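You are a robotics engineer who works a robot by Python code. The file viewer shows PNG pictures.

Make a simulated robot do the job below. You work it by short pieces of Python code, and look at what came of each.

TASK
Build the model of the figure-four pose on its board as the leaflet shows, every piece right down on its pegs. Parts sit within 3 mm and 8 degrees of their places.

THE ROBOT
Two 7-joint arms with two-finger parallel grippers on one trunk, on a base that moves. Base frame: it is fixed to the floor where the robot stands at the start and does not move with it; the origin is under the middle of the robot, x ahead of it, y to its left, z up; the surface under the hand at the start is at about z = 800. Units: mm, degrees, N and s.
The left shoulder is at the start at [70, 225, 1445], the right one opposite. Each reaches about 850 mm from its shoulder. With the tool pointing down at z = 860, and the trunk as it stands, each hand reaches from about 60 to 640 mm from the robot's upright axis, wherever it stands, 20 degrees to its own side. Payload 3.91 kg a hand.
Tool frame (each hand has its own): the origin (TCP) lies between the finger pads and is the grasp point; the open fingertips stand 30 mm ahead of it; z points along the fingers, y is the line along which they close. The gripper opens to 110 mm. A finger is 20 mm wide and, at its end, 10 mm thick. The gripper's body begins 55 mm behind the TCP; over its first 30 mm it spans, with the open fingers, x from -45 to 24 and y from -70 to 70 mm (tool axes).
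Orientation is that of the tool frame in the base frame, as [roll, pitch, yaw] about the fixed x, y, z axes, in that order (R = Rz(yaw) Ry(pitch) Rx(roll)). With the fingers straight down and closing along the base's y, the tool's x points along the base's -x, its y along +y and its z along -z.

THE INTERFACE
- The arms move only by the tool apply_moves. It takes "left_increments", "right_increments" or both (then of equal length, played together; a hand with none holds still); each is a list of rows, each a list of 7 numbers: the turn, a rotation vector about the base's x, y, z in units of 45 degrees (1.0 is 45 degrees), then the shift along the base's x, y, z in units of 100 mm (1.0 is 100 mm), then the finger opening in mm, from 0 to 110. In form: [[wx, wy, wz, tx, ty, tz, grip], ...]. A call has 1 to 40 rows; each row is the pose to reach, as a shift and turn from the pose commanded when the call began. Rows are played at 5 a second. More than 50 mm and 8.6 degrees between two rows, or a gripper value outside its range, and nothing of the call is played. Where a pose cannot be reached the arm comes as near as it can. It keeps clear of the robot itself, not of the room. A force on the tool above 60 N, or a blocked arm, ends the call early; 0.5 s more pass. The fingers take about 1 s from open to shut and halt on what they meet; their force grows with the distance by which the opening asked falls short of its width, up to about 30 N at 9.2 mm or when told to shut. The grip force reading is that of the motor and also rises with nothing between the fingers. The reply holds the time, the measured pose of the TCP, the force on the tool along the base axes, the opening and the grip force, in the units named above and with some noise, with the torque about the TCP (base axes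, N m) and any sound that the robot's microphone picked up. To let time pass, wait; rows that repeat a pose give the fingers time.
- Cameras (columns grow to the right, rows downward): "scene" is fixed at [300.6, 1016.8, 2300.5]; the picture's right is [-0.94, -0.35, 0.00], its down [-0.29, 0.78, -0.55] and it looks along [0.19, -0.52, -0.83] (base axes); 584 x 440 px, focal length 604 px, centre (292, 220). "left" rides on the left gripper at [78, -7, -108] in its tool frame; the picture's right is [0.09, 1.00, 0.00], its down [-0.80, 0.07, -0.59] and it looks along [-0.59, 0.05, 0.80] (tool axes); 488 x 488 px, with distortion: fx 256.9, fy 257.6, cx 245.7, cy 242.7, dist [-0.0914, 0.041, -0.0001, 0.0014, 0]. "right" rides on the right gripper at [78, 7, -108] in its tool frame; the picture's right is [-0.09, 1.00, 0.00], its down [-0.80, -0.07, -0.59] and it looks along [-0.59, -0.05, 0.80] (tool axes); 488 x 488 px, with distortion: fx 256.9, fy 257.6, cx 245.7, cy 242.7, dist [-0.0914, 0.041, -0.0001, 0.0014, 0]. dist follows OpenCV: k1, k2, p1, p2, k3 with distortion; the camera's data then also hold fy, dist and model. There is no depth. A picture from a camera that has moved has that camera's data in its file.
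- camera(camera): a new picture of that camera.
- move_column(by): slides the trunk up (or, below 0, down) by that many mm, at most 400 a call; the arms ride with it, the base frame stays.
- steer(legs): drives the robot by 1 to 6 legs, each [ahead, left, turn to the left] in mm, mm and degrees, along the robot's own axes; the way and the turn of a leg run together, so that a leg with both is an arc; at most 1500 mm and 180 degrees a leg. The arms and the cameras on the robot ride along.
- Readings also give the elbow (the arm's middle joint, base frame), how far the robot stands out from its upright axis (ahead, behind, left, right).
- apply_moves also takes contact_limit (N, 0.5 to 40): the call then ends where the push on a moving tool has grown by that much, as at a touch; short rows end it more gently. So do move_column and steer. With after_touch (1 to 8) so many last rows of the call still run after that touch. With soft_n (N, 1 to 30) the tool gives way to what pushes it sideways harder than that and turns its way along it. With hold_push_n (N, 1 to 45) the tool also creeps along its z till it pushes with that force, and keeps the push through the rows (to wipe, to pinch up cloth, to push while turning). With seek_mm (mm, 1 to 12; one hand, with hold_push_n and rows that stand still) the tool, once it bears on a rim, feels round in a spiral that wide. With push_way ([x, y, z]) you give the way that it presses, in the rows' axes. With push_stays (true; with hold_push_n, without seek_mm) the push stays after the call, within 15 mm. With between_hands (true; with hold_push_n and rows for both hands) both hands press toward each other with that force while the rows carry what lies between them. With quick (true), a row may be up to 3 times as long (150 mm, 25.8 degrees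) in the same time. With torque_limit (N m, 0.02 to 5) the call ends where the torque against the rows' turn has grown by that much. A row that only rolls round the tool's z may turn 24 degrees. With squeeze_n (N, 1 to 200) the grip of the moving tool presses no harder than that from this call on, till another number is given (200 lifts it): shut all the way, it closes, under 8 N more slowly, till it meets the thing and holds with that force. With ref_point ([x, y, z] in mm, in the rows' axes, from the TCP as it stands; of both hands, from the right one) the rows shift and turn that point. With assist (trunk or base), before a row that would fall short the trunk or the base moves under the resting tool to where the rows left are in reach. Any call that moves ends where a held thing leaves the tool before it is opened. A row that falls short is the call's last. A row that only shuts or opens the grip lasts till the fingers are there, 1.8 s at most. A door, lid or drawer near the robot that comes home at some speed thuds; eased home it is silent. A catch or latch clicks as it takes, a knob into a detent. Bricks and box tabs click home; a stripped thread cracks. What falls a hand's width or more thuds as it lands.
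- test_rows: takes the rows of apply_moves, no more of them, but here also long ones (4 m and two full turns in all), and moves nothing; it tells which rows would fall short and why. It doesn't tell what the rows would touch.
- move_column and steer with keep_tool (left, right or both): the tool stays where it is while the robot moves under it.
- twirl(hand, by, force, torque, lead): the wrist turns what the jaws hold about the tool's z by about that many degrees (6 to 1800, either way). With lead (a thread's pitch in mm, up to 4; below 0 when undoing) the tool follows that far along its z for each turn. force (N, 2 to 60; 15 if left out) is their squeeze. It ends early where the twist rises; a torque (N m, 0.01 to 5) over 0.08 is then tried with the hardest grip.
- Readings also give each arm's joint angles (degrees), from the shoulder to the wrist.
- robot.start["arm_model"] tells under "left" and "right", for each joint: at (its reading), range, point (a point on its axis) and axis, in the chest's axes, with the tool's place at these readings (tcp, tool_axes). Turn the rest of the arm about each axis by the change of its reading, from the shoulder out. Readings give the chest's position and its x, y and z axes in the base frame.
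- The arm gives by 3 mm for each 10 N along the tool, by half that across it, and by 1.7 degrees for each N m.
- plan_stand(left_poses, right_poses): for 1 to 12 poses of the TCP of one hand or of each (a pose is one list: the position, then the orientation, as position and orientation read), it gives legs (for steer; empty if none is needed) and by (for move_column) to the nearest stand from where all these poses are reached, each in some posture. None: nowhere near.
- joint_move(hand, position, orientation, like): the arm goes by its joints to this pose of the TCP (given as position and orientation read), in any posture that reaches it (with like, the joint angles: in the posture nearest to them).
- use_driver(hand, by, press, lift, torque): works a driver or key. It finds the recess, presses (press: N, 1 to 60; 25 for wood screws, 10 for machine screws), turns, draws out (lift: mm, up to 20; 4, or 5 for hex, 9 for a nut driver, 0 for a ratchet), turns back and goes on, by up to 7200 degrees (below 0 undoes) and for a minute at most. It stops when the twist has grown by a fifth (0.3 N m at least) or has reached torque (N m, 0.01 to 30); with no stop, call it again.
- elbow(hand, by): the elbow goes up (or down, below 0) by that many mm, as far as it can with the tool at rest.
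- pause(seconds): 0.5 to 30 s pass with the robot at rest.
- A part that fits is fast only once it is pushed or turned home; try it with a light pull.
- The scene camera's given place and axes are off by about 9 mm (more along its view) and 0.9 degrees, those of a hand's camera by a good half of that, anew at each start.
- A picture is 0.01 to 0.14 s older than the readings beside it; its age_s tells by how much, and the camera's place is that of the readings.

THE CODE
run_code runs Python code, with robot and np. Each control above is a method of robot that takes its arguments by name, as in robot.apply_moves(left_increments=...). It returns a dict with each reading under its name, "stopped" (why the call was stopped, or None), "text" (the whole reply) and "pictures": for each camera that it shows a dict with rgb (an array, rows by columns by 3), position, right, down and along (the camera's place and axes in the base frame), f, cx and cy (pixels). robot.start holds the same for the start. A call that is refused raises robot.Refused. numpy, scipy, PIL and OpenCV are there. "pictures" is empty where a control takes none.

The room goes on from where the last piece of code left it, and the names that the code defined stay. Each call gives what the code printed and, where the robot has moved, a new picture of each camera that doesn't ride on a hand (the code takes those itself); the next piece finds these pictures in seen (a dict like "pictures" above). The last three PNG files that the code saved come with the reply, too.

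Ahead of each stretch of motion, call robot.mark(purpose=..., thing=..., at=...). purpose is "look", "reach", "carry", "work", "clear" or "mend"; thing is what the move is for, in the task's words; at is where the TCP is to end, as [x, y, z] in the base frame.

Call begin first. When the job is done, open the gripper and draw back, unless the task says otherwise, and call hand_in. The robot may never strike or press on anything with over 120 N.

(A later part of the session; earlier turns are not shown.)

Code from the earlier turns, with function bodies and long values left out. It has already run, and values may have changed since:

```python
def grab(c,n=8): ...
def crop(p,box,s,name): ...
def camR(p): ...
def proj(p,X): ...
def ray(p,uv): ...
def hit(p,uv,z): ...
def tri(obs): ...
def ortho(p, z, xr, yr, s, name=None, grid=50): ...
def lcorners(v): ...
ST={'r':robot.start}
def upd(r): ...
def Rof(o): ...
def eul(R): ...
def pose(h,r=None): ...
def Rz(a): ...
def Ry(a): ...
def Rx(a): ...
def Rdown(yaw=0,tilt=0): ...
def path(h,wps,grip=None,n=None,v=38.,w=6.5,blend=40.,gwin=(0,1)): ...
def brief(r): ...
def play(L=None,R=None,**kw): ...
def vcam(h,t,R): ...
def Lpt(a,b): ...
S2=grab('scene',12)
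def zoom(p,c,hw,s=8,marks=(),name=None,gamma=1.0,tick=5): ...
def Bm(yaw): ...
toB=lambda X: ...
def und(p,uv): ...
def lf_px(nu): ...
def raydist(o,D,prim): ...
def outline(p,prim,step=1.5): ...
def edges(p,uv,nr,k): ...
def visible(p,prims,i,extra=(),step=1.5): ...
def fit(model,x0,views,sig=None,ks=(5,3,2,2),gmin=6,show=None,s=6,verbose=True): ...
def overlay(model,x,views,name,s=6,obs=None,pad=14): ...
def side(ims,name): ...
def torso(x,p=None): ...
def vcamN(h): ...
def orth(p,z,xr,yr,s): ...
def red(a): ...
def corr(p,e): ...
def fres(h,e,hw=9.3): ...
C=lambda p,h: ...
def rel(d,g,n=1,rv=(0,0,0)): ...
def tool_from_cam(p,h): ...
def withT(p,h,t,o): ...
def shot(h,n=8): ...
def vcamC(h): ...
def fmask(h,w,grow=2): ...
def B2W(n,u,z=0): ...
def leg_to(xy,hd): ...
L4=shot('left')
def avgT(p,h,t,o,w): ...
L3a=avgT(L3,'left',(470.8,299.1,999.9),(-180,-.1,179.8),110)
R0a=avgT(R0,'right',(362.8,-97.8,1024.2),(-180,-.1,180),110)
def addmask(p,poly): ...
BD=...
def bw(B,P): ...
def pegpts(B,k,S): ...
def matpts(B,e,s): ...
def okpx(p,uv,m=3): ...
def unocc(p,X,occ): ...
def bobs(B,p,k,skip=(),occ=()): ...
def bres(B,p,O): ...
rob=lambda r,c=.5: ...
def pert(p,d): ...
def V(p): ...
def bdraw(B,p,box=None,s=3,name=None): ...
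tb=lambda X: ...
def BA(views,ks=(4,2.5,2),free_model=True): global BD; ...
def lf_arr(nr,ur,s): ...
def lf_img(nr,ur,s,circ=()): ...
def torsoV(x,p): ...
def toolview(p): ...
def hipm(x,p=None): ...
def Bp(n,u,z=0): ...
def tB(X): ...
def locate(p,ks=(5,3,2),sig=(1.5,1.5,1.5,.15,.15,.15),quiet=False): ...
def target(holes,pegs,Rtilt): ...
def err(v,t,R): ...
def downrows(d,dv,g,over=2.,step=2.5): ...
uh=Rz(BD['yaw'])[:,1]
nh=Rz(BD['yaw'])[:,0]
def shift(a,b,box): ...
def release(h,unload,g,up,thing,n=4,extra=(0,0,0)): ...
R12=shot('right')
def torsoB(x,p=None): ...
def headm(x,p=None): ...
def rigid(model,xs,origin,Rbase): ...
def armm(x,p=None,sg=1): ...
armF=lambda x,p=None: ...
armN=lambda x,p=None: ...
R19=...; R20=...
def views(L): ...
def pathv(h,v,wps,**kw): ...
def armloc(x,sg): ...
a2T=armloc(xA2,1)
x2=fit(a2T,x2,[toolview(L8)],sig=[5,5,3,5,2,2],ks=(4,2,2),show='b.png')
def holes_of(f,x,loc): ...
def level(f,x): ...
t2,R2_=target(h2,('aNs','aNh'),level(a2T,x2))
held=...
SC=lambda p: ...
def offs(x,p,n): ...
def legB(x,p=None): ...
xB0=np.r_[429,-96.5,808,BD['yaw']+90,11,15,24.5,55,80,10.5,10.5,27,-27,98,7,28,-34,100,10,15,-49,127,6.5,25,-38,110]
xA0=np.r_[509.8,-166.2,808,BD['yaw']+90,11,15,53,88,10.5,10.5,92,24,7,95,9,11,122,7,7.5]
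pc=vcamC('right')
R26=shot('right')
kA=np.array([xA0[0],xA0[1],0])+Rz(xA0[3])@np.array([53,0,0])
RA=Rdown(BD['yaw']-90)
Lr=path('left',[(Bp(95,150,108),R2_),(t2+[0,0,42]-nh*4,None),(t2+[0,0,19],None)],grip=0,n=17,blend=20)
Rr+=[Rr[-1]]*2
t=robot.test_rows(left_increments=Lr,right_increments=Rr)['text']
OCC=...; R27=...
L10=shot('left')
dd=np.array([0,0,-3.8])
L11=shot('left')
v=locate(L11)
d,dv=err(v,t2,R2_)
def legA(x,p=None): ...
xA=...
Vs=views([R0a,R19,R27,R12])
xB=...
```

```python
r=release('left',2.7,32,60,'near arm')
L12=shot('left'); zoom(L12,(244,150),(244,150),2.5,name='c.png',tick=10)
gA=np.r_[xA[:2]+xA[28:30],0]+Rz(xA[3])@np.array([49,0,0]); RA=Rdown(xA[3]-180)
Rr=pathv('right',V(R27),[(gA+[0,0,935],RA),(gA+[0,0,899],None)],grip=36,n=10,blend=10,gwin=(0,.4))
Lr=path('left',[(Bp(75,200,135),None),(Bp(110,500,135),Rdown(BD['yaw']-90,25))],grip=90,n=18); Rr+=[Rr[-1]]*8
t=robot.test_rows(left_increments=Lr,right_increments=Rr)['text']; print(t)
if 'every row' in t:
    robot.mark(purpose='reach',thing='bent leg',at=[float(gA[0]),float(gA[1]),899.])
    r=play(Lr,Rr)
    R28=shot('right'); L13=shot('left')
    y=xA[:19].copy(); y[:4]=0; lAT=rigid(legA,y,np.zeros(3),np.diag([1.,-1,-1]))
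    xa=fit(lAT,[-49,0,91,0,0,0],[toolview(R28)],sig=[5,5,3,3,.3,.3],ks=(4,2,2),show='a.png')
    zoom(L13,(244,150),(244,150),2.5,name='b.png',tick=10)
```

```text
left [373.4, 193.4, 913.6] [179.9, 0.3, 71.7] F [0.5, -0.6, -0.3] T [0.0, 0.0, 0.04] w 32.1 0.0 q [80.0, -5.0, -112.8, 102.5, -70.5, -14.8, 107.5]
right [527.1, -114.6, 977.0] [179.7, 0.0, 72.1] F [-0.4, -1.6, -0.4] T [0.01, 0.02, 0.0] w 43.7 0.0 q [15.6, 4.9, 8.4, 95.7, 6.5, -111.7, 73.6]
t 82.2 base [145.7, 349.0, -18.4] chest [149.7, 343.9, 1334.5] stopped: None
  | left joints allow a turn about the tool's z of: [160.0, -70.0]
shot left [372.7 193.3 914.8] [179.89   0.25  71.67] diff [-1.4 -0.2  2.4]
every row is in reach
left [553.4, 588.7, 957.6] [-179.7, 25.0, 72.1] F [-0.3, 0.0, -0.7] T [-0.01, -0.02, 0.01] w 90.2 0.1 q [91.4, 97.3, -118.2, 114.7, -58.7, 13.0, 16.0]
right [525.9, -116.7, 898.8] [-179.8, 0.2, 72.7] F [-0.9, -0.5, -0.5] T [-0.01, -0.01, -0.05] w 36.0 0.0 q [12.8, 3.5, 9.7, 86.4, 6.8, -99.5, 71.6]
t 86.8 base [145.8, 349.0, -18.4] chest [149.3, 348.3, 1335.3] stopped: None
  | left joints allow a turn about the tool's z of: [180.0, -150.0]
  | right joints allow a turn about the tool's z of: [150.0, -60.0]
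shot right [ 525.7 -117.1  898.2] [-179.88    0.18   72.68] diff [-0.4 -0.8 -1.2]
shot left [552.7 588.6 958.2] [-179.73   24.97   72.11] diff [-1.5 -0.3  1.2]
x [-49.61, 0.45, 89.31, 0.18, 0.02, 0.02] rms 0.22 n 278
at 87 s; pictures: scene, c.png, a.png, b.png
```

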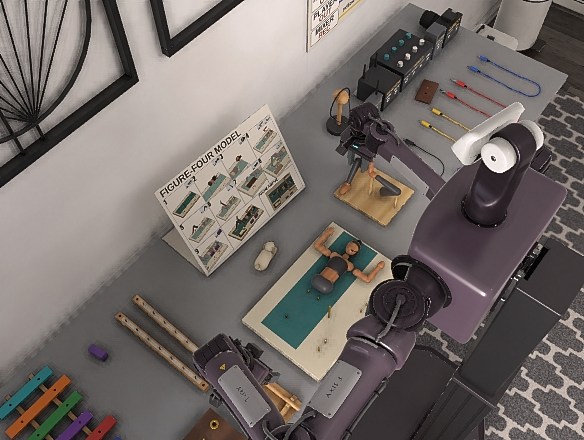

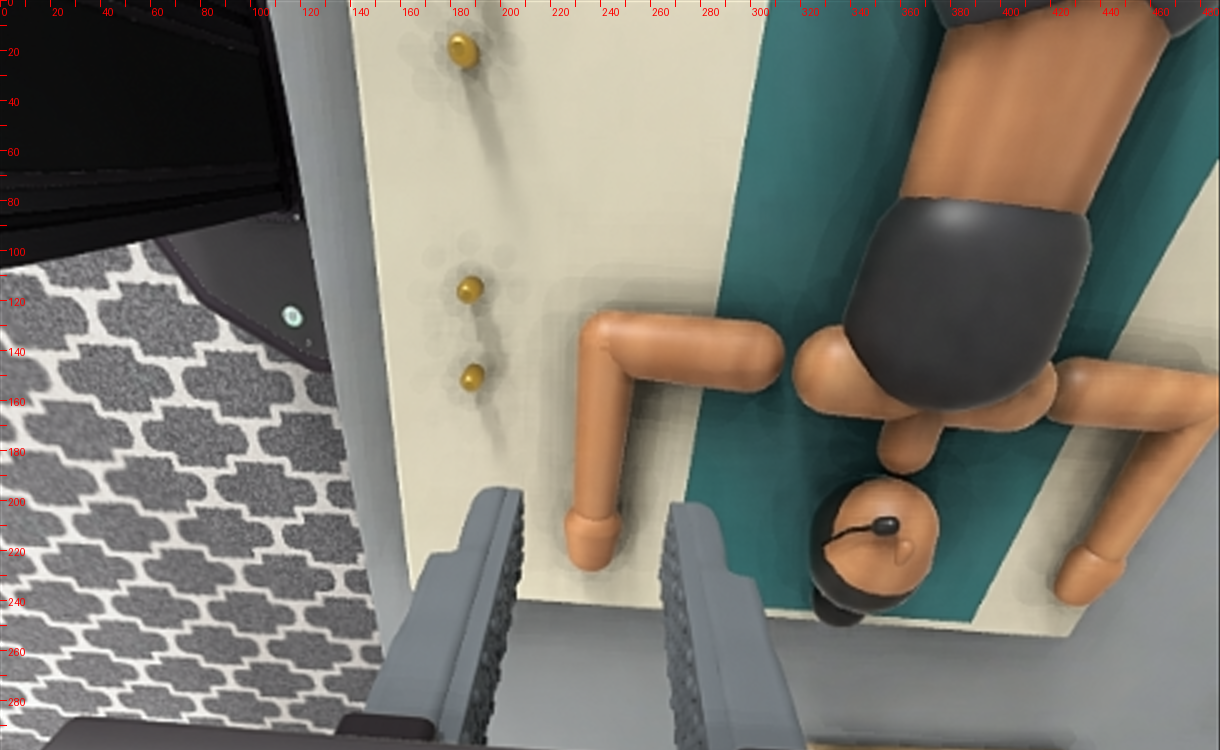

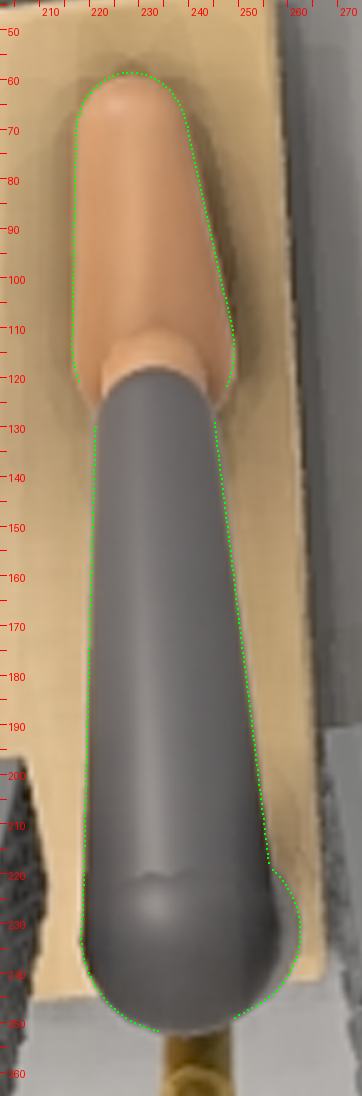

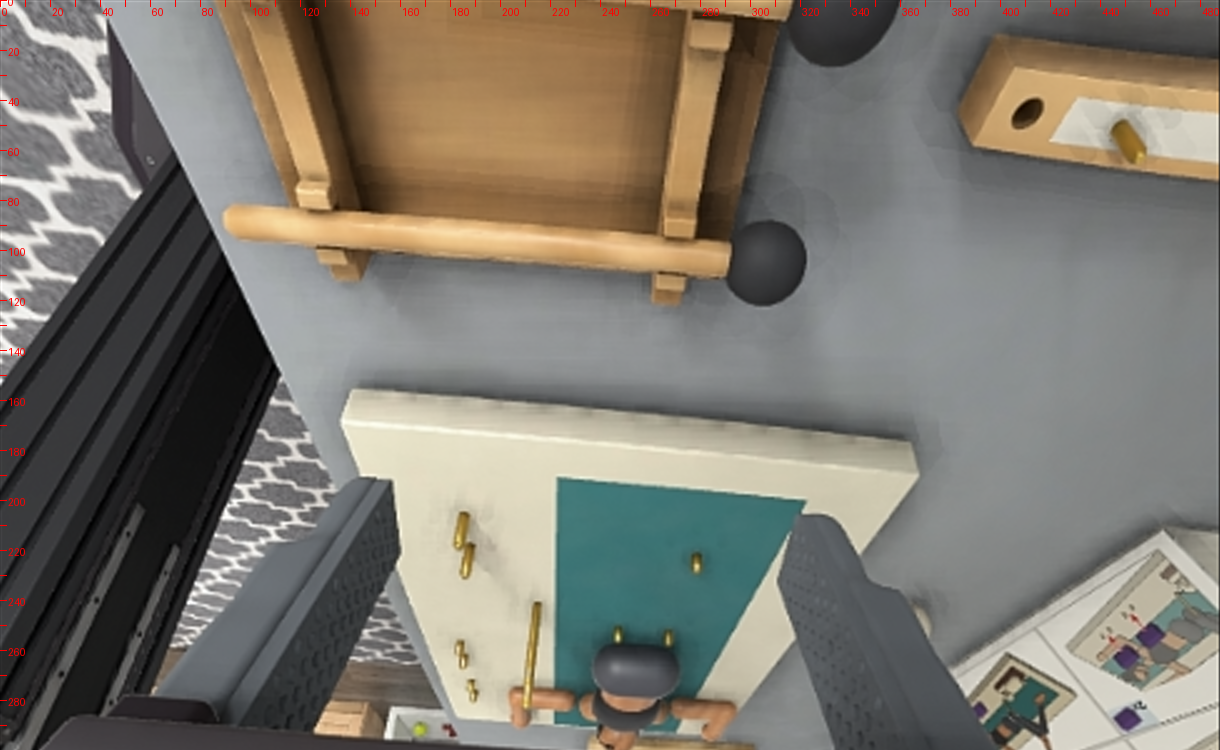

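```python
Vs=views([R0a,R19,R20,R27,R28]); Vs[0]['occ2']=[(a,ra+3,b,rb+3) for a,ra,b,rb in legB(xB[:26])[0]]
xA=fit(legA,np.r_[xA,0,0,0],Vs,sig=[5,5,.01,3]+[4,2,4,4,2,2,.3,4,2,4,4,2,4,4,2]+[.5]*15,ks=(3,2,2))
y=xA[:19].copy(); y[:4]=0; lAT=rigid(legA,y,np.zeros(3),np.diag([1.,-1,-1]))
d=R28['R']@np.array([0,.35,0])
r=play(None,rel(d,0,1),squeeze_n=30)
R29=shot('right')
xa=fit(lAT,xa,[toolview(R29)],sig=[5,5,3,3,1,1],ks=(4,2,2),show='a.png')
lf_img((70,200),(200,365),8,[(172.2,223.8,xA[5]),(172.2,223.8+xA[13],xA[15]),(172.2,223.8+xA[16],xA[18]),(138.4,223.9,14.8),(138.4-51.7,223.9+23.9,11.3)]).save('b.png')
```

```text
x [510.95, -164.28, 808.0, 72.92, 13.89, 14.85, 47.53, 84.47, 11.1, 11.0, 91.99, 21.59, 7.59, 95.38, 10.77, 11.41, 120.85, 6.18, 7.53, 0.26, -0.08, -0.0, -0.28, 0.24, -0.16, 0.11, 0.5, -0.54, -0.43, -0.2, 0.39, 0.35, -0.44, 0.27] rms 0.22 n 927
left [553.7, 589.1, 958.1] [-179.7, 25.0, 72.1] F [-0.1, 0.0, 0.4] T [-0.03, -0.01, -0.03] w 90.2 0.0 q [91.5, 97.3, -118.1, 114.6, -58.8, 13.1, 16.0]
right [525.8, -117.7, 896.0] [-179.8, 0.3, 72.7] F [0.5, 0.4, 0.9] T [0.0, 0.0, 0.01] w 22.0 29.9 q [13.0, 3.6, 9.6, 86.2, 6.8, -99.6, 71.7]
t 87.5 base [145.8, 349.0, -18.4] chest [149.3, 348.5, 1335.3] stopped: None
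  | right joints allow a turn about the tool's z of: [150.0, -60.0]
shot right [ 525.2 -118.2  897.4] [-179.83    0.31   72.67] diff [-1.2 -0.9  2.7]
x [-49.09, 0.13, 89.29, 0.26, -0.05, 0.14] rms 0.16 n 208
at 88 s; pictures: scene, a.png, b.png
```

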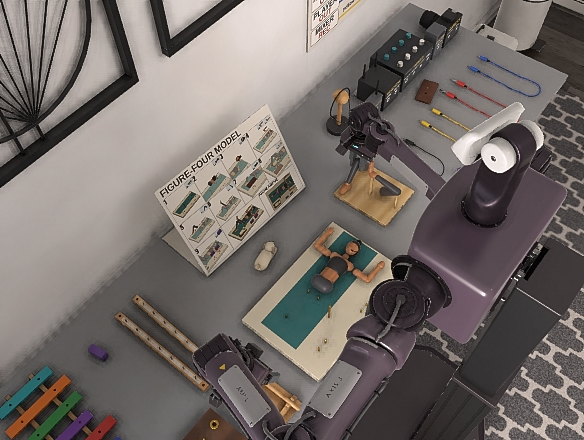

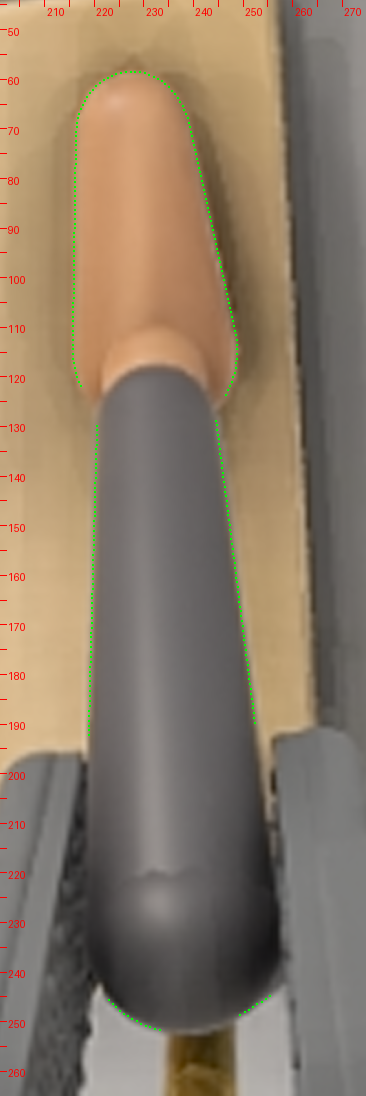

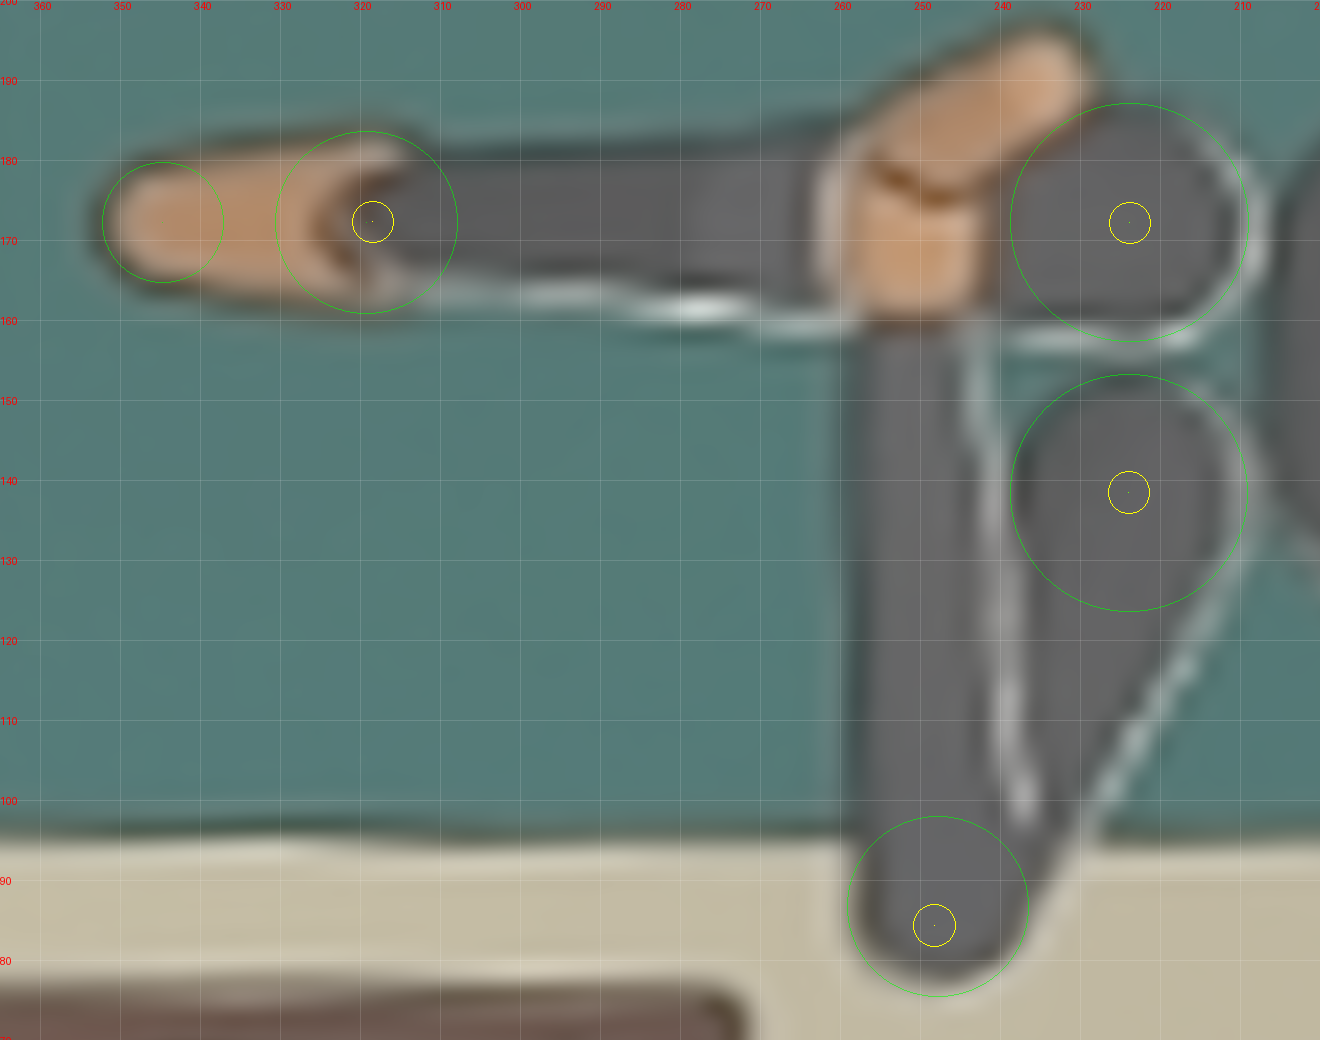

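```python
hA=holes_of(lAT,xa,[(0,0,0),(94.6,0,0)]); tA,RA_=target(hA,('lAh','lAf'),level(lAT,xa)); print(tB(tA),eul(RA_))
p0,_=pose('right')
wp=[(p0+[0,0,58],None),(Bp(290,60,140),RA_),(tA+[0,0,42]+uh*5,None),(tA+[0,0,20],None)]
print(robot.test_rows(right_increments=path('right',wp+[(tA,None)],grip=0))['text'])
robot.mark(purpose='carry',thing='bent leg',at=[float(x) for x in tA])
r=play(None,[[0,0,0,0,0,z/100,0] for z in (2,6,11,17,25,34)])
R30=shot('right'); zoom(R30,(244,150),(244,150),3,name='a.png',tick=10)
xa2=fit(lAT,xa,[toolview(R30)],sig=[5,5,3,3,1,1],ks=(4,2,2))
```

```text
[172.07036561 272.94302055  89.24571224] [1.79858962e+02 4.96967170e-02 7.14342688e+01]
right hand would fall short: row 15, 16, 17, 18 (row 15: the arm would meet the robot's body; short by 25.0 mm and 0.0 degrees; the last pose is in reach with the trunk moved by -100.0 mm; with assist the robot looks for a place from which the rows are in reach)
left [553.2, 589.2, 957.8] [-179.7, 25.0, 72.1] F [-0.2, -0.6, -0.3] T [0.01, -0.01, -0.04] w 90.2 0.0 q [91.5, 97.3, -118.1, 114.6, -58.8, 13.1, 16.0]
right [524.3, -117.7, 930.4] [-179.8, 0.2, 72.7] F [0.9, -0.1, -0.5] T [0.0, -0.01, 0.04] w 22.0 30.3 q [13.7, 4.4, 9.3, 90.7, 7.1, -104.9, 71.6]
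t 89.1 base [145.8, 349.0, -18.4] chest [149.3, 348.3, 1335.3] stopped: None
  | right joints allow a turn about the tool's z of: [140.0, -50.0]
shot right [ 523.7 -117.9  931.7] [-179.84    0.22   72.66] diff [-1.2 -0.4  2.7]
x [-49.32, -0.32, 89.24, 0.13, 0.13, 0.45] rms 0.34 n 203
at 89 s; pictures: scene, a.png
```

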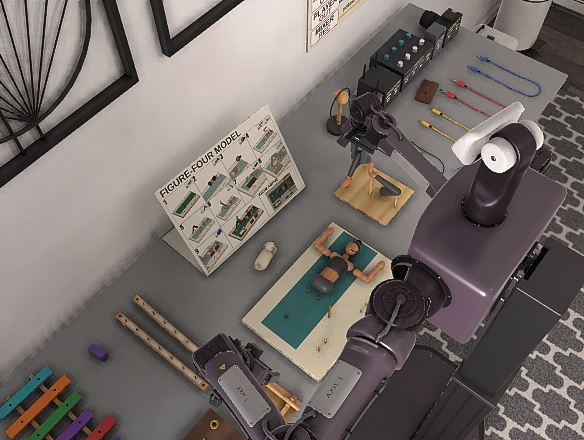

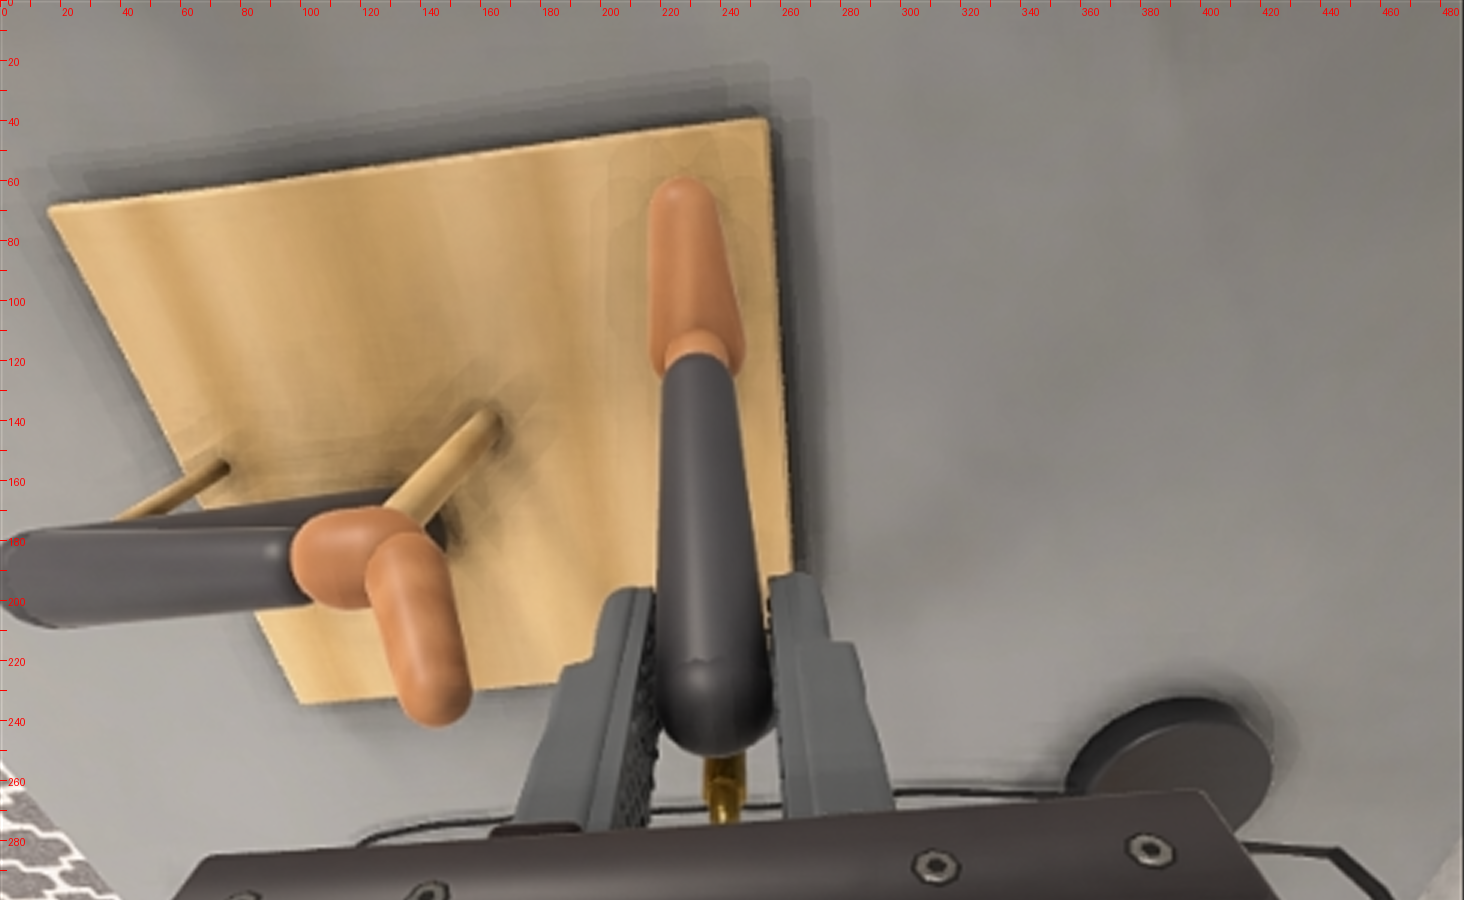

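```python
print('box corner',tB(tri([(V(L4),(457,24)),(V(L3a),(474,270)),(SC(S2),(210.3,408.5))])[0]))
p0,_=pose('right')
gB0=Bp(194,-161.5,93); pB0=Bp(127.5,250.3,107)
for D in (60,90):
    sh=-uh*D
    wp=[(p0+[0,0,22]+uh*30,None),(Bp(290,110,140)+sh,RA_),(tA+[0,0,42]+uh*5+sh,None),(tA+sh,None)]
    print(D,'A',robot.test_rows(right_increments=path('right',wp,grip=0,n=20))['text'])
    for yw in (0,-180):
        Rb=Rdown(BD['yaw']+yw)
        w2=[(tA+sh+[0,0,50],None),(gB0+sh+[0,0,70],Rb),(gB0+sh,None),(gB0+sh+[0,0,70],None),(pB0+sh+[0,0,40],None),(pB0+sh,None)]
        print(D,'B',yw,robot.test_rows(right_increments=path('right',wp+w2,grip=0,n=40))['text'])
```

```text
box corner [160.21204379 620.95976793 -15.55258574]
60 A every row is in reach
60 B 0 right hand would fall short: row 20, 21, 22, 23, 24, 25, 26, 27, 28, 29, 30, 31, 32, 33, 34, 35, 36 (row 20: joint 6 at its end (1 is at the shoulder); short by 12.0 mm and 3.0 degrees; another posture of the arm reaches the last pose; with assist the robot looks for a place from which the rows are in reach)
60 B -180 right hand would fall short: row 21, 22, 23, 24, 25, 29, 30, 31, 32, 33, 34, 35, 36, 37, 38, 39, 40 (row 21: joint 6 at its end (1 is at the shoulder); short by 37.0 mm and 7.0 degrees; another posture of the arm reaches the last pose; with assist the robot looks for a place from which the rows are in reach)
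90 A every row is in reach
90 B 0 right hand would fall short: row 20, 21, 22, 23, 24, 25, 26, 27, 28, 29, 30, 31, 32, 33, 34, 35, 36 (row 20: joint 6 at its end (1 is at the shoulder); short by 35.0 mm and 7.0 degrees; another posture of the arm reaches the last pose; with assist the robot looks for a place from which the rows are in reach)
90 B -180 right hand would fall short: row 21, 22, 23, 24, 25, 29, 30, 31, 32, 33, 34, 35, 36, 37, 38, 39, 40 (row 21: joint 6 at its end (1 is at the shoulder); short by 36.0 mm and 7.0 degrees; another posture of the arm reaches the last pose; with assist the robot looks for a place from which the rows are in reach)
at 89 s; pictures: scene
```

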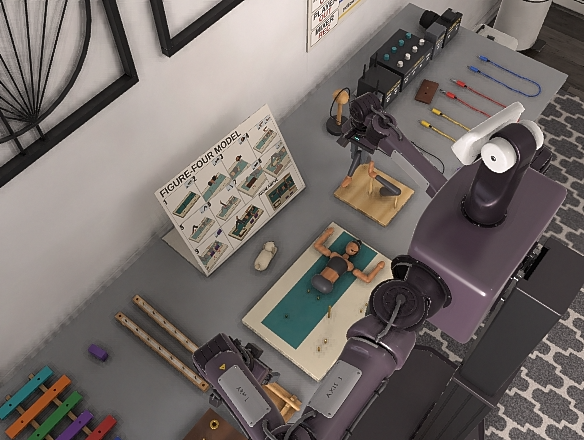

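```python
for D,Z in ((0,115),(70,60),(70,115),(100,115)):
    sh=-uh*D-[0,0,Z]
    wp=[(Bp(290,110,140)+sh,RA_),(tA+[0,0,42]+uh*5+sh,None),(tA+sh,None)]
    print(D,Z,'A',robot.test_rows(right_increments=path('right',wp,grip=0,n=20))['text'][:260])
    for yw in (0,-180):
        Rb=Rdown(BD['yaw']+yw)
        w2=[(tA+sh+[0,0,50],None),(gB0+sh+[0,0,70],Rb),(gB0+sh,None),(gB0+sh+[0,0,70],None),(pB0+sh+[0,0,40],None),(pB0+sh,None)]
        print(D,Z,'B',yw,robot.test_rows(right_increments=path('right',wp+w2,grip=0,n=40))['text'][:260])
```

```text
0 115 A right hand would fall short: row 14, 15, 16, 17, 18, 19, 20 (row 14: the arm would meet the robot's body; short by 31.0 mm and 0.0 degrees; the last pose is in reach with the trunk moved by -250.0 mm; with assist the robot looks for a place from which the rows
0 115 B 0 right hand would fall short: row 10, 11, 12, 13, 14, 15, 25, 26, 29, 30 (row 10: the arm would meet the robot's body; short by 43.0 mm and 0.0 degrees; another posture of the arm reaches the last pose; with assist the robot looks for a place from which the row
0 115 B -180 right hand would fall short: row 10, 11, 12, 13, 14, 15, 38, 39, 40 (row 10: the arm would meet the robot's body; short by 33.0 mm and 0.0 degrees; another posture of the arm reaches the last pose; with assist the robot looks for a place from which the rows ar
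70 60 A every row is in reach
70 60 B 0 right hand would fall short: row 22, 23, 24, 25, 26, 27, 28, 29, 30, 31, 32, 33, 34 (row 22: the arm would meet the robot's body; short by 18.0 mm and 4.0 degrees; another posture of the arm reaches the last pose; with assist the robot looks for a place from w
70 60 B -180 right hand would fall short: row 37, 38 (row 37: joint 6, 7 at its end (1 is at the shoulder); short by 43.0 mm and 0.0 degrees; another posture of the arm reaches the last pose; with assist the robot looks for a place from which the rows are in reach)
70 115 A every row is in reach
70 115 B 0 right hand would fall short: row 24, 25, 26, 27, 28, 29, 30, 31 (row 24: the arm would meet the robot's body; short by 26.0 mm and 5.0 degrees; another posture of the arm reaches the last pose; with assist the robot looks for a place from which the rows are in
70 115 B -180 every row is in reach
100 115 A every row is in reach
100 115 B 0 right hand would fall short: row 23, 24, 25, 26, 27, 28, 29, 30, 31, 32 (row 23: the arm would meet the robot's body; short by 12.0 mm and 2.0 degrees; another posture of the arm reaches the last pose; with assist the robot looks for a place from which the row
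100 115 B -180 every row is in reach
at 89 s; pictures: scene
```

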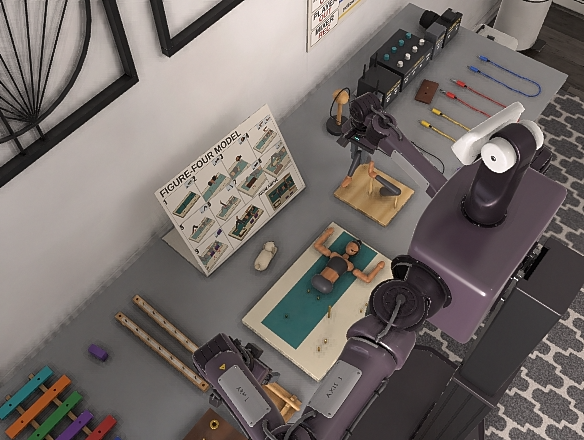

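```python
print(ST['r']['trunk travel left (down, up)'])
robot.mark(purpose='carry',thing='bent leg',at=[float(x) for x in tA])
r=upd(robot.move_column(by=float(min(115,ST['r']['trunk travel left (down, up)'][1])))); brief(r)
r=upd(robot.steer(legs=[[0,100,0]])); brief(r)
wp=[(tA+[0,0,52]+uh*5+nh*10,RA_),(tA+[0,0,20],None)]
t=robot.test_rows(right_increments=path('right',wp+[(tA-[0,0,4],None)],grip=0))['text']; print(t)
if 'every row' in t:
    r=play(None,path('right',wp,grip=0,v=34,blend=22))
    R31=shot('right'); L14=shot('left')
    xa2=fit(lAT,xa,[toolview(R31)],sig=[5,5,3,3,1,1],ks=(4,2,2),show='b.png')
    OCC+=[(Bp(106,96,6),10,Bp(66,96,6),9),(Bp(66,96,6),9,Bp(66,28,6),9)]
    R31['occ']=OCC+held(lAT,xa,R31); v=locate(R31); d,dv=err(v,tA,RA_)
    bdraw(BD,v,name='a.png'); zoom(L14,(244,150),(244,150),2.5,name='c.png',tick=10)
```

```text
[-823.0, 117.0]
left [554.6, 589.6, 1072.6] [-179.7, 25.0, 72.1] F [1.3, -0.9, 0.3] T [0.04, -0.03, 0.02] w 90.2 0.0 q [93.7, 97.8, -119.7, 114.8, -59.6, 13.0, 15.8]
right [525.8, -119.4, 1045.7] [-179.8, 0.3, 72.7] F [0.0, 0.9, -1.6] T [0.01, 0.0, 0.0] w 22.0 30.3 q [13.8, 4.1, 9.8, 90.8, 5.5, -105.1, 72.7]
t 91.1 base [145.7, 349.0, -18.4] chest [151.3, 347.7, 1447.7] stopped: None
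left [587.3, 687.5, 1072.6] [-179.8, 25.0, 72.1] F [-0.1, 0.1, 0.7] T [-0.01, -0.03, -0.01] w 90.2 0.1 q [93.7, 97.8, -119.6, 114.9, -59.7, 13.0, 15.9]
right [557.8, -20.6, 1047.4] [-180.0, 0.3, 72.6] F [0.1, 1.0, -1.1] T [-0.01, 0.02, -0.03] w 22.0 29.6 q [13.8, 4.1, 9.8, 90.9, 5.5, -105.2, 72.7]
t 92.9 base [175.0, 444.5, -18.8] chest [183.9, 446.2, 1447.0] stopped: None
every row is in reach
left [586.2, 685.8, 1073.6] [-179.7, 25.1, 72.1] F [0.6, 0.5, 1.0] T [0.0, 0.06, 0.03] w 90.2 0.1 q [93.7, 97.6, -119.6, 114.8, -59.7, 12.9, 16.1]
right [539.1, 354.5, 930.6] [179.8, -0.1, 71.6] F [-0.5, 0.6, -0.8] T [0.01, 0.0, -0.01] w 22.0 29.8 q [1.8, -2.5, -43.9, 85.6, 20.8, -88.2, 112.7]
t 96.4 base [174.9, 444.3, -18.8] chest [184.5, 446.2, 1446.9] stopped: None
  | right joints allow a turn about the tool's z of: [70.0, -360.0]
shot right [539.6 354.2 930.6] [ 1.7981e+02 -9.0000e-02  7.1550e+01] diff [ 1.  -0.6 -0. ]
shot left [ 585.6  685.4 1073.9] [-179.7    25.07   72.1 ] diff [-1.1 -0.7  0.7]
x [-48.65, -0.69, 88.7, -0.16, 0.15, 0.25] rms 0.29 n 210
locate d [ 0.47 -0.6  -0.62 -0.05  0.09 -0.  ] sd [0.22 0.18 0.2  0.09 0.1  0.04] mad 0.13 [0, 1, 3, 'd1', 'd2', 'b2b', 'post']
to go (world) [ -0.04   1.63 -18.28] board [ -0.55   1.54 -18.28] turn [-0.07  0.01 -0.11]
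at 96 s; pictures: scene, b.png, a.png, c.png
```

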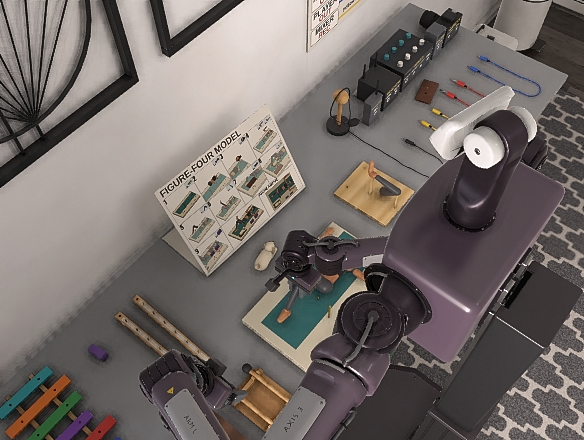

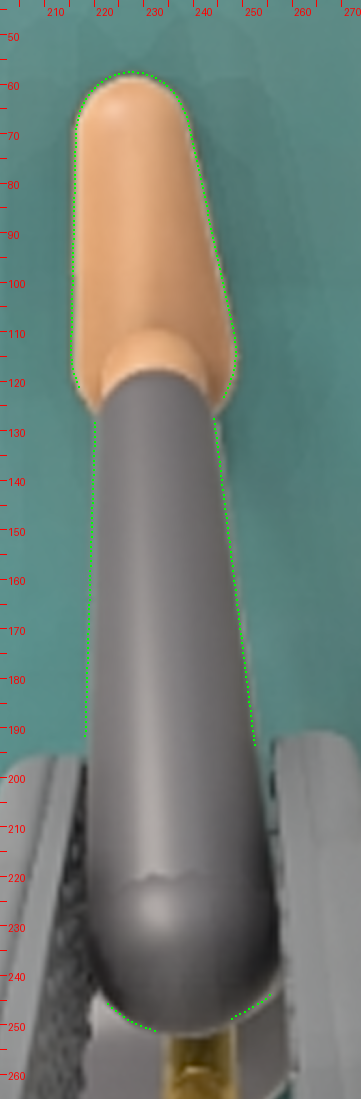

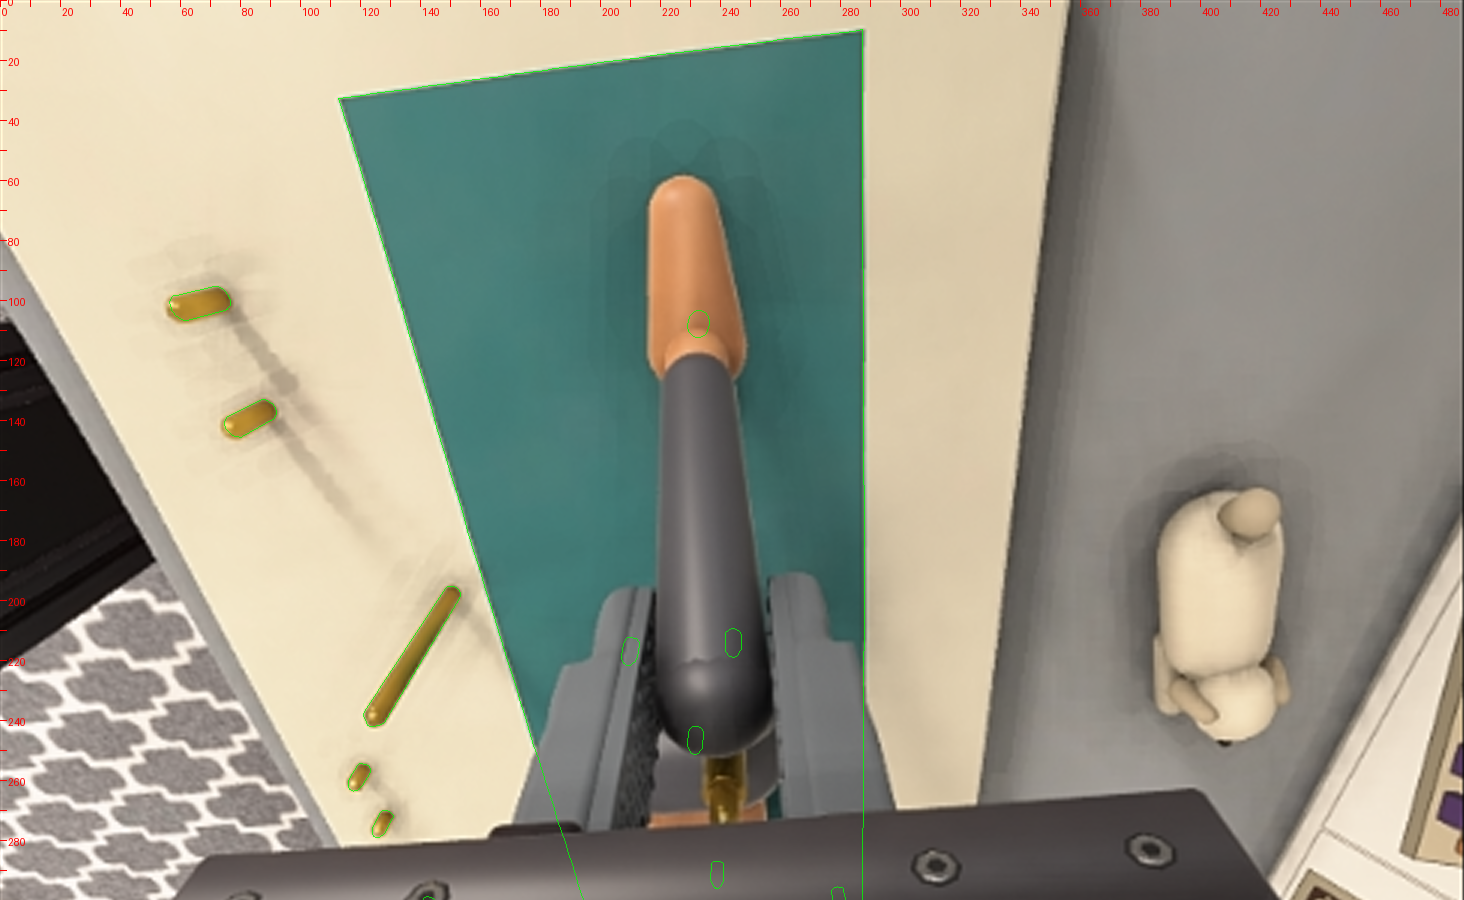

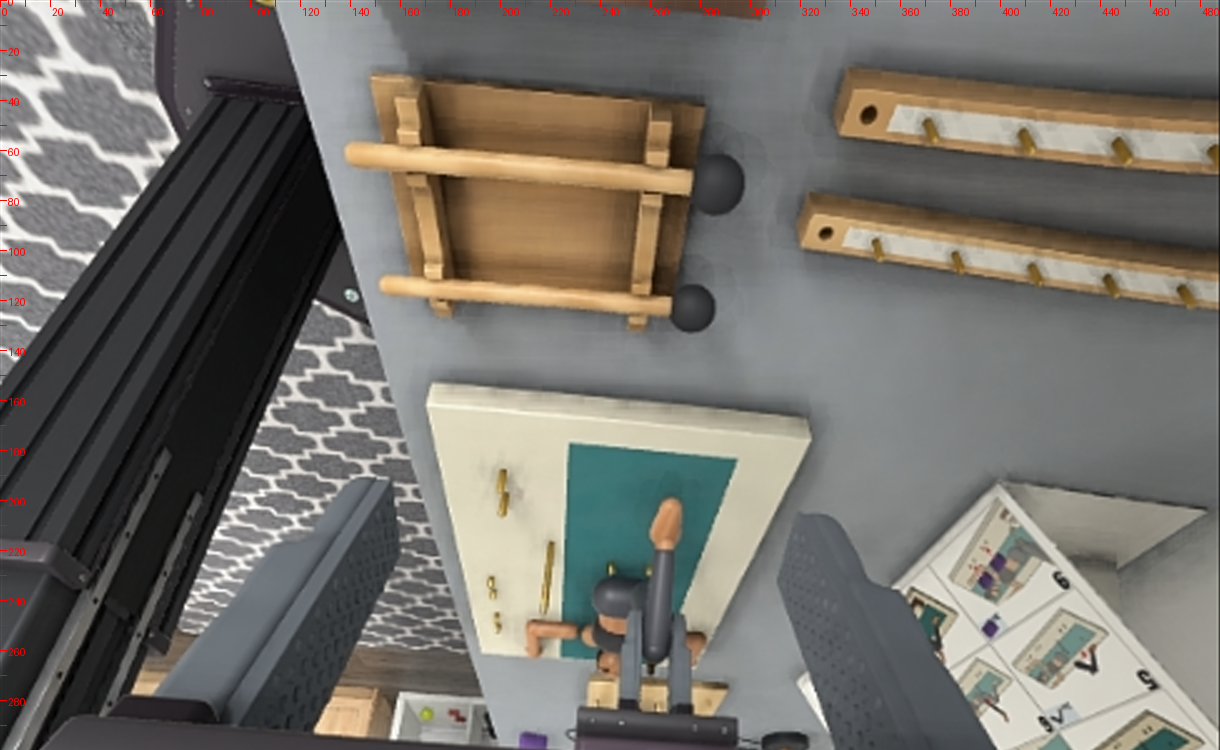

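```python
r=play(None,downrows(d,(0,0,0),0,over=4,step=2.1),contact_limit=5)
R32=shot('right'); xa2=fit(lAT,xa,[toolview(R32)],sig=[5,5,3,3,1,1],ks=(4,2,2))
R32['occ']=OCC+held(lAT,xa,R32); v=locate(R32); d,dv=err(v,tA,RA_)
bdraw(BD,v,name='a.png')
# rack top height from its corners
for o in ([(V(R0a),(286.5,260)),(V(R19),(350.3,154.3)),(V(R27),(250.5,48.5)),(V(R30),(256,39.3))],[(V(R0a),(330.5,149)),(V(R27),(52,76.5)),(V(R30),(15.5,69))]):
    print(*tri(o))
```

```text
left [585.9, 686.0, 1073.6] [-179.7, 25.1, 72.1] F [0.0, 0.2, 0.2] T [0.03, 0.02, 0.01] w 90.2 0.0 q [93.7, 97.6, -119.6, 114.9, -59.6, 12.9, 16.1]
right [539.8, 354.8, 910.1] [179.9, 0.1, 71.6] F [0.3, -0.5, 1.6] T [-0.19, 0.03, 0.01] w 22.0 30.1 q [1.6, -3.8, -42.8, 81.6, 20.4, -84.8, 112.2]
t 99.0 base [174.9, 444.3, -18.8] chest [184.2, 446.5, 1447.0] stopped: None
  | right joints allow a turn about the tool's z of: [50.0, -360.0]
shot right [540.2 354.8 909.7] [1.7985e+02 8.0000e-02 7.1560e+01] diff [ 0.9 -0.1 -0.7]
x [-48.9, 0.04, 87.22, 0.23, 0.97, 0.12] rms 0.33 n 209
locate d [ 0.22  0.42 -0.42 -0.12  0.1   0.03] sd [0.17 0.14 0.18 0.08 0.1  0.04] mad 0.12 [0, 1, 3, 'd1', 'd2', 'b2b', 'post']
to go (world) [-0.44  0.05  2.38] board [-0.44 -0.09  2.38] turn [ 0.14 -0.1  -0.16]
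[570.32490014 -39.65140284 805.91051747] [array([ 1.3, -0.6]), array([ 1.2, -0.2]), array([0.4, 0.2]), array([1.1, 0.6])]
[388.90246751  15.92975684 809.22945465] [array([ 1.9, -0.1]), array([1. , 1.1]), array([2. , 1.8])]
at 99 s; pictures: scene, a.png
```

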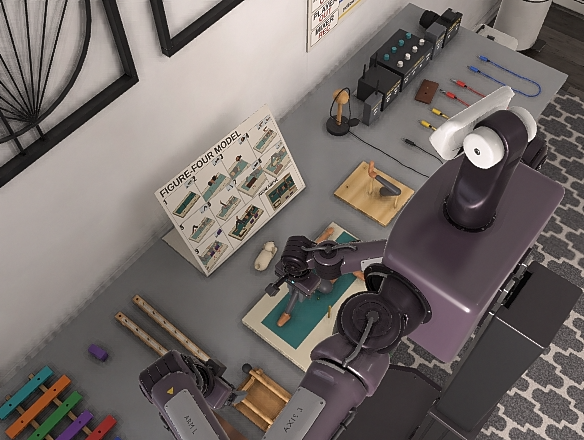

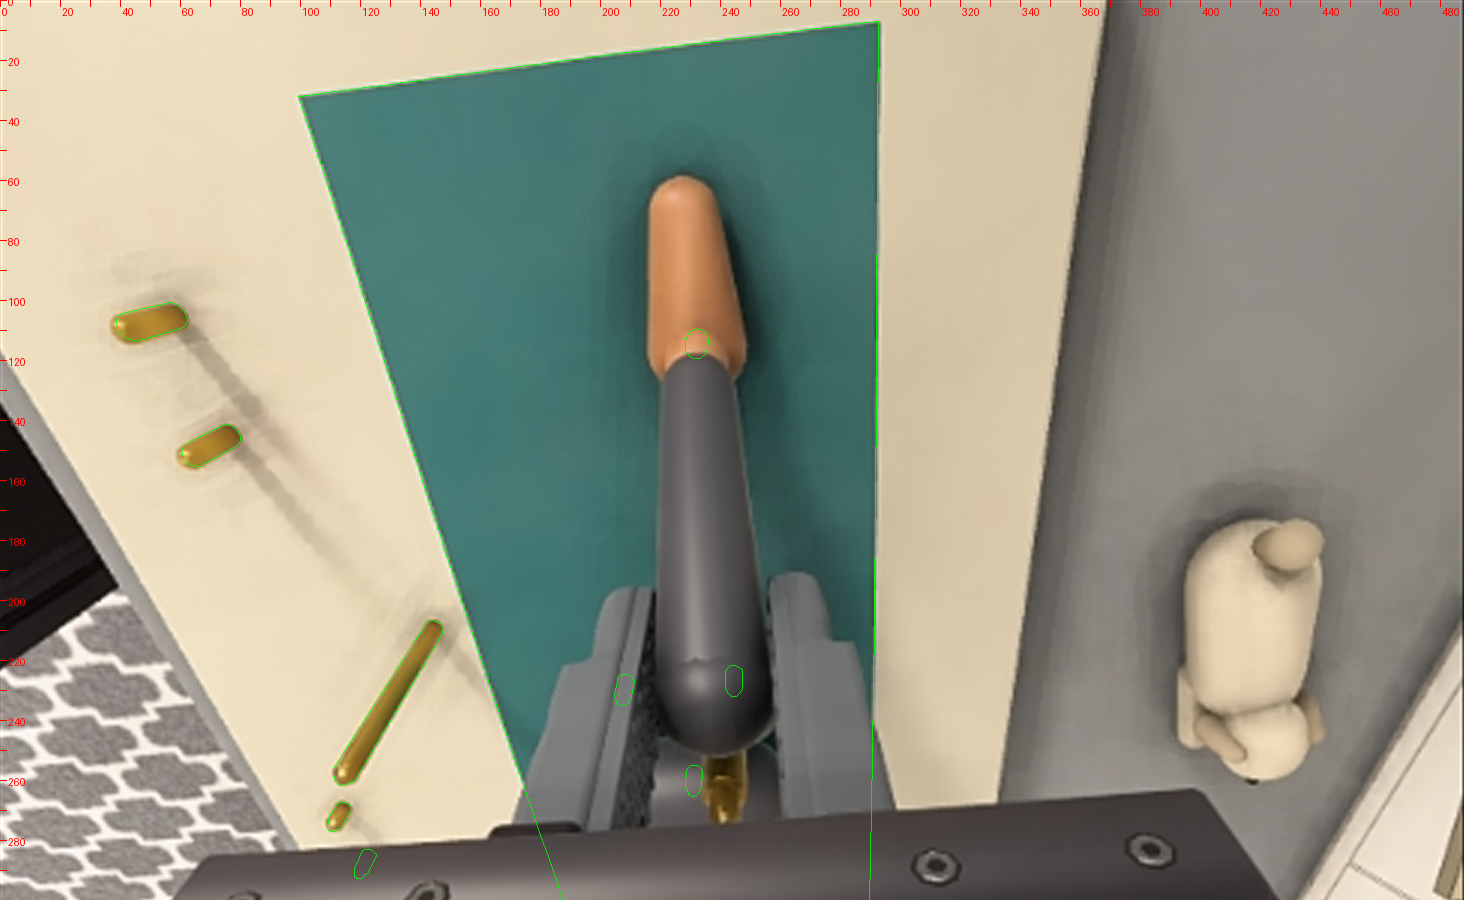

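```python
robot.mark(purpose='work',thing='bent leg: press down on its pegs',at=[float(x) for x in tA-[0,0,2.5]])
dd=np.array([0,0,-3.2]); r=play(None,rel(dd,0,2)+rel(dd,0,1)*2,contact_limit=14)
R33=shot('right'); xa2=fit(lAT,xa,[toolview(R33)],sig=[5,5,3,3,1,1],ks=(4,2,2))
R33['occ']=R32['occ']; v=locate(R33); d,dv=err(v,tA,RA_)
Vs=views([R0a,R19,R27,R12,R30])
xB=fit(legB,np.r_[xB[:3],72.8,xB[4:38],0,0,0],Vs,sig=[5,5,.01,.01]+[4,2,4,4,4,2,2,4,.3,4,2,4,4,4,2,4,4,4,2,3,3,3]+[.5]*15,ks=(4,3,2,2),show='b.png',s=5)
print(tB(xB[:3]))
```

```text
left [585.8, 685.6, 1072.8] [-179.8, 25.1, 72.1] F [-0.7, 0.1, 0.6] T [-0.02, -0.01, 0.0] w 90.2 0.0 q [93.7, 97.4, -119.7, 114.7, -59.6, 13.0, 16.1]
right [539.9, 354.9, 910.0] [179.9, 0.1, 71.6] F [-3.8, -1.5, 11.3] T [-0.07, 0.12, 0.03] w 22.0 30.1 q [1.8, -4.0, -42.8, 81.2, 20.4, -84.8, 112.2]
t 99.9 base [174.9, 444.2, -18.9] chest [181.6, 446.0, 1446.5] stopped: None
  | right joints allow a turn about the tool's z of: [40.0, -360.0]
shot right [540.4 354.9 909.7] [1.7986e+02 1.1000e-01 7.1560e+01] diff [ 0.9  0.  -0.7]
x [-48.94, 0.06, 87.3, 0.25, 0.97, 0.11] rms 0.33 n 209
locate d [ 0.33  0.12 -0.33 -0.05  0.15  0.01] sd [0.17 0.14 0.18 0.08 0.1  0.04] mad 0.11 [0, 1, 3, 'd1', 'd2', 'b2b', 'post']
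to go (world) [-0.67  0.2   2.35] board [-0.7  -0.02  2.35] turn [ 0.1  -0.16 -0.14]
x [425.79, -91.83, 808.0, 72.8, 14.72, 14.95, 23.58, 50.42, 81.12, 11.25, 10.85, 27.18, -25.01, 98.65, 7.37, 27.74, -36.96, 98.68, 10.08, 11.25, -52.06, 123.04, 6.41, 25.81, -44.41, 102.36, 0.63, 0.13, 0.18, 0.21, 0.58, -0.51, -0.05, -0.12, 0.23, -0.72, -0.71, -0.12, -0.1, 0.16, 0.08] rms 0.23 n 980
[ 203.37370091 -187.41915271  -14.44081994]
at 100 s; pictures: scene, b.png
```

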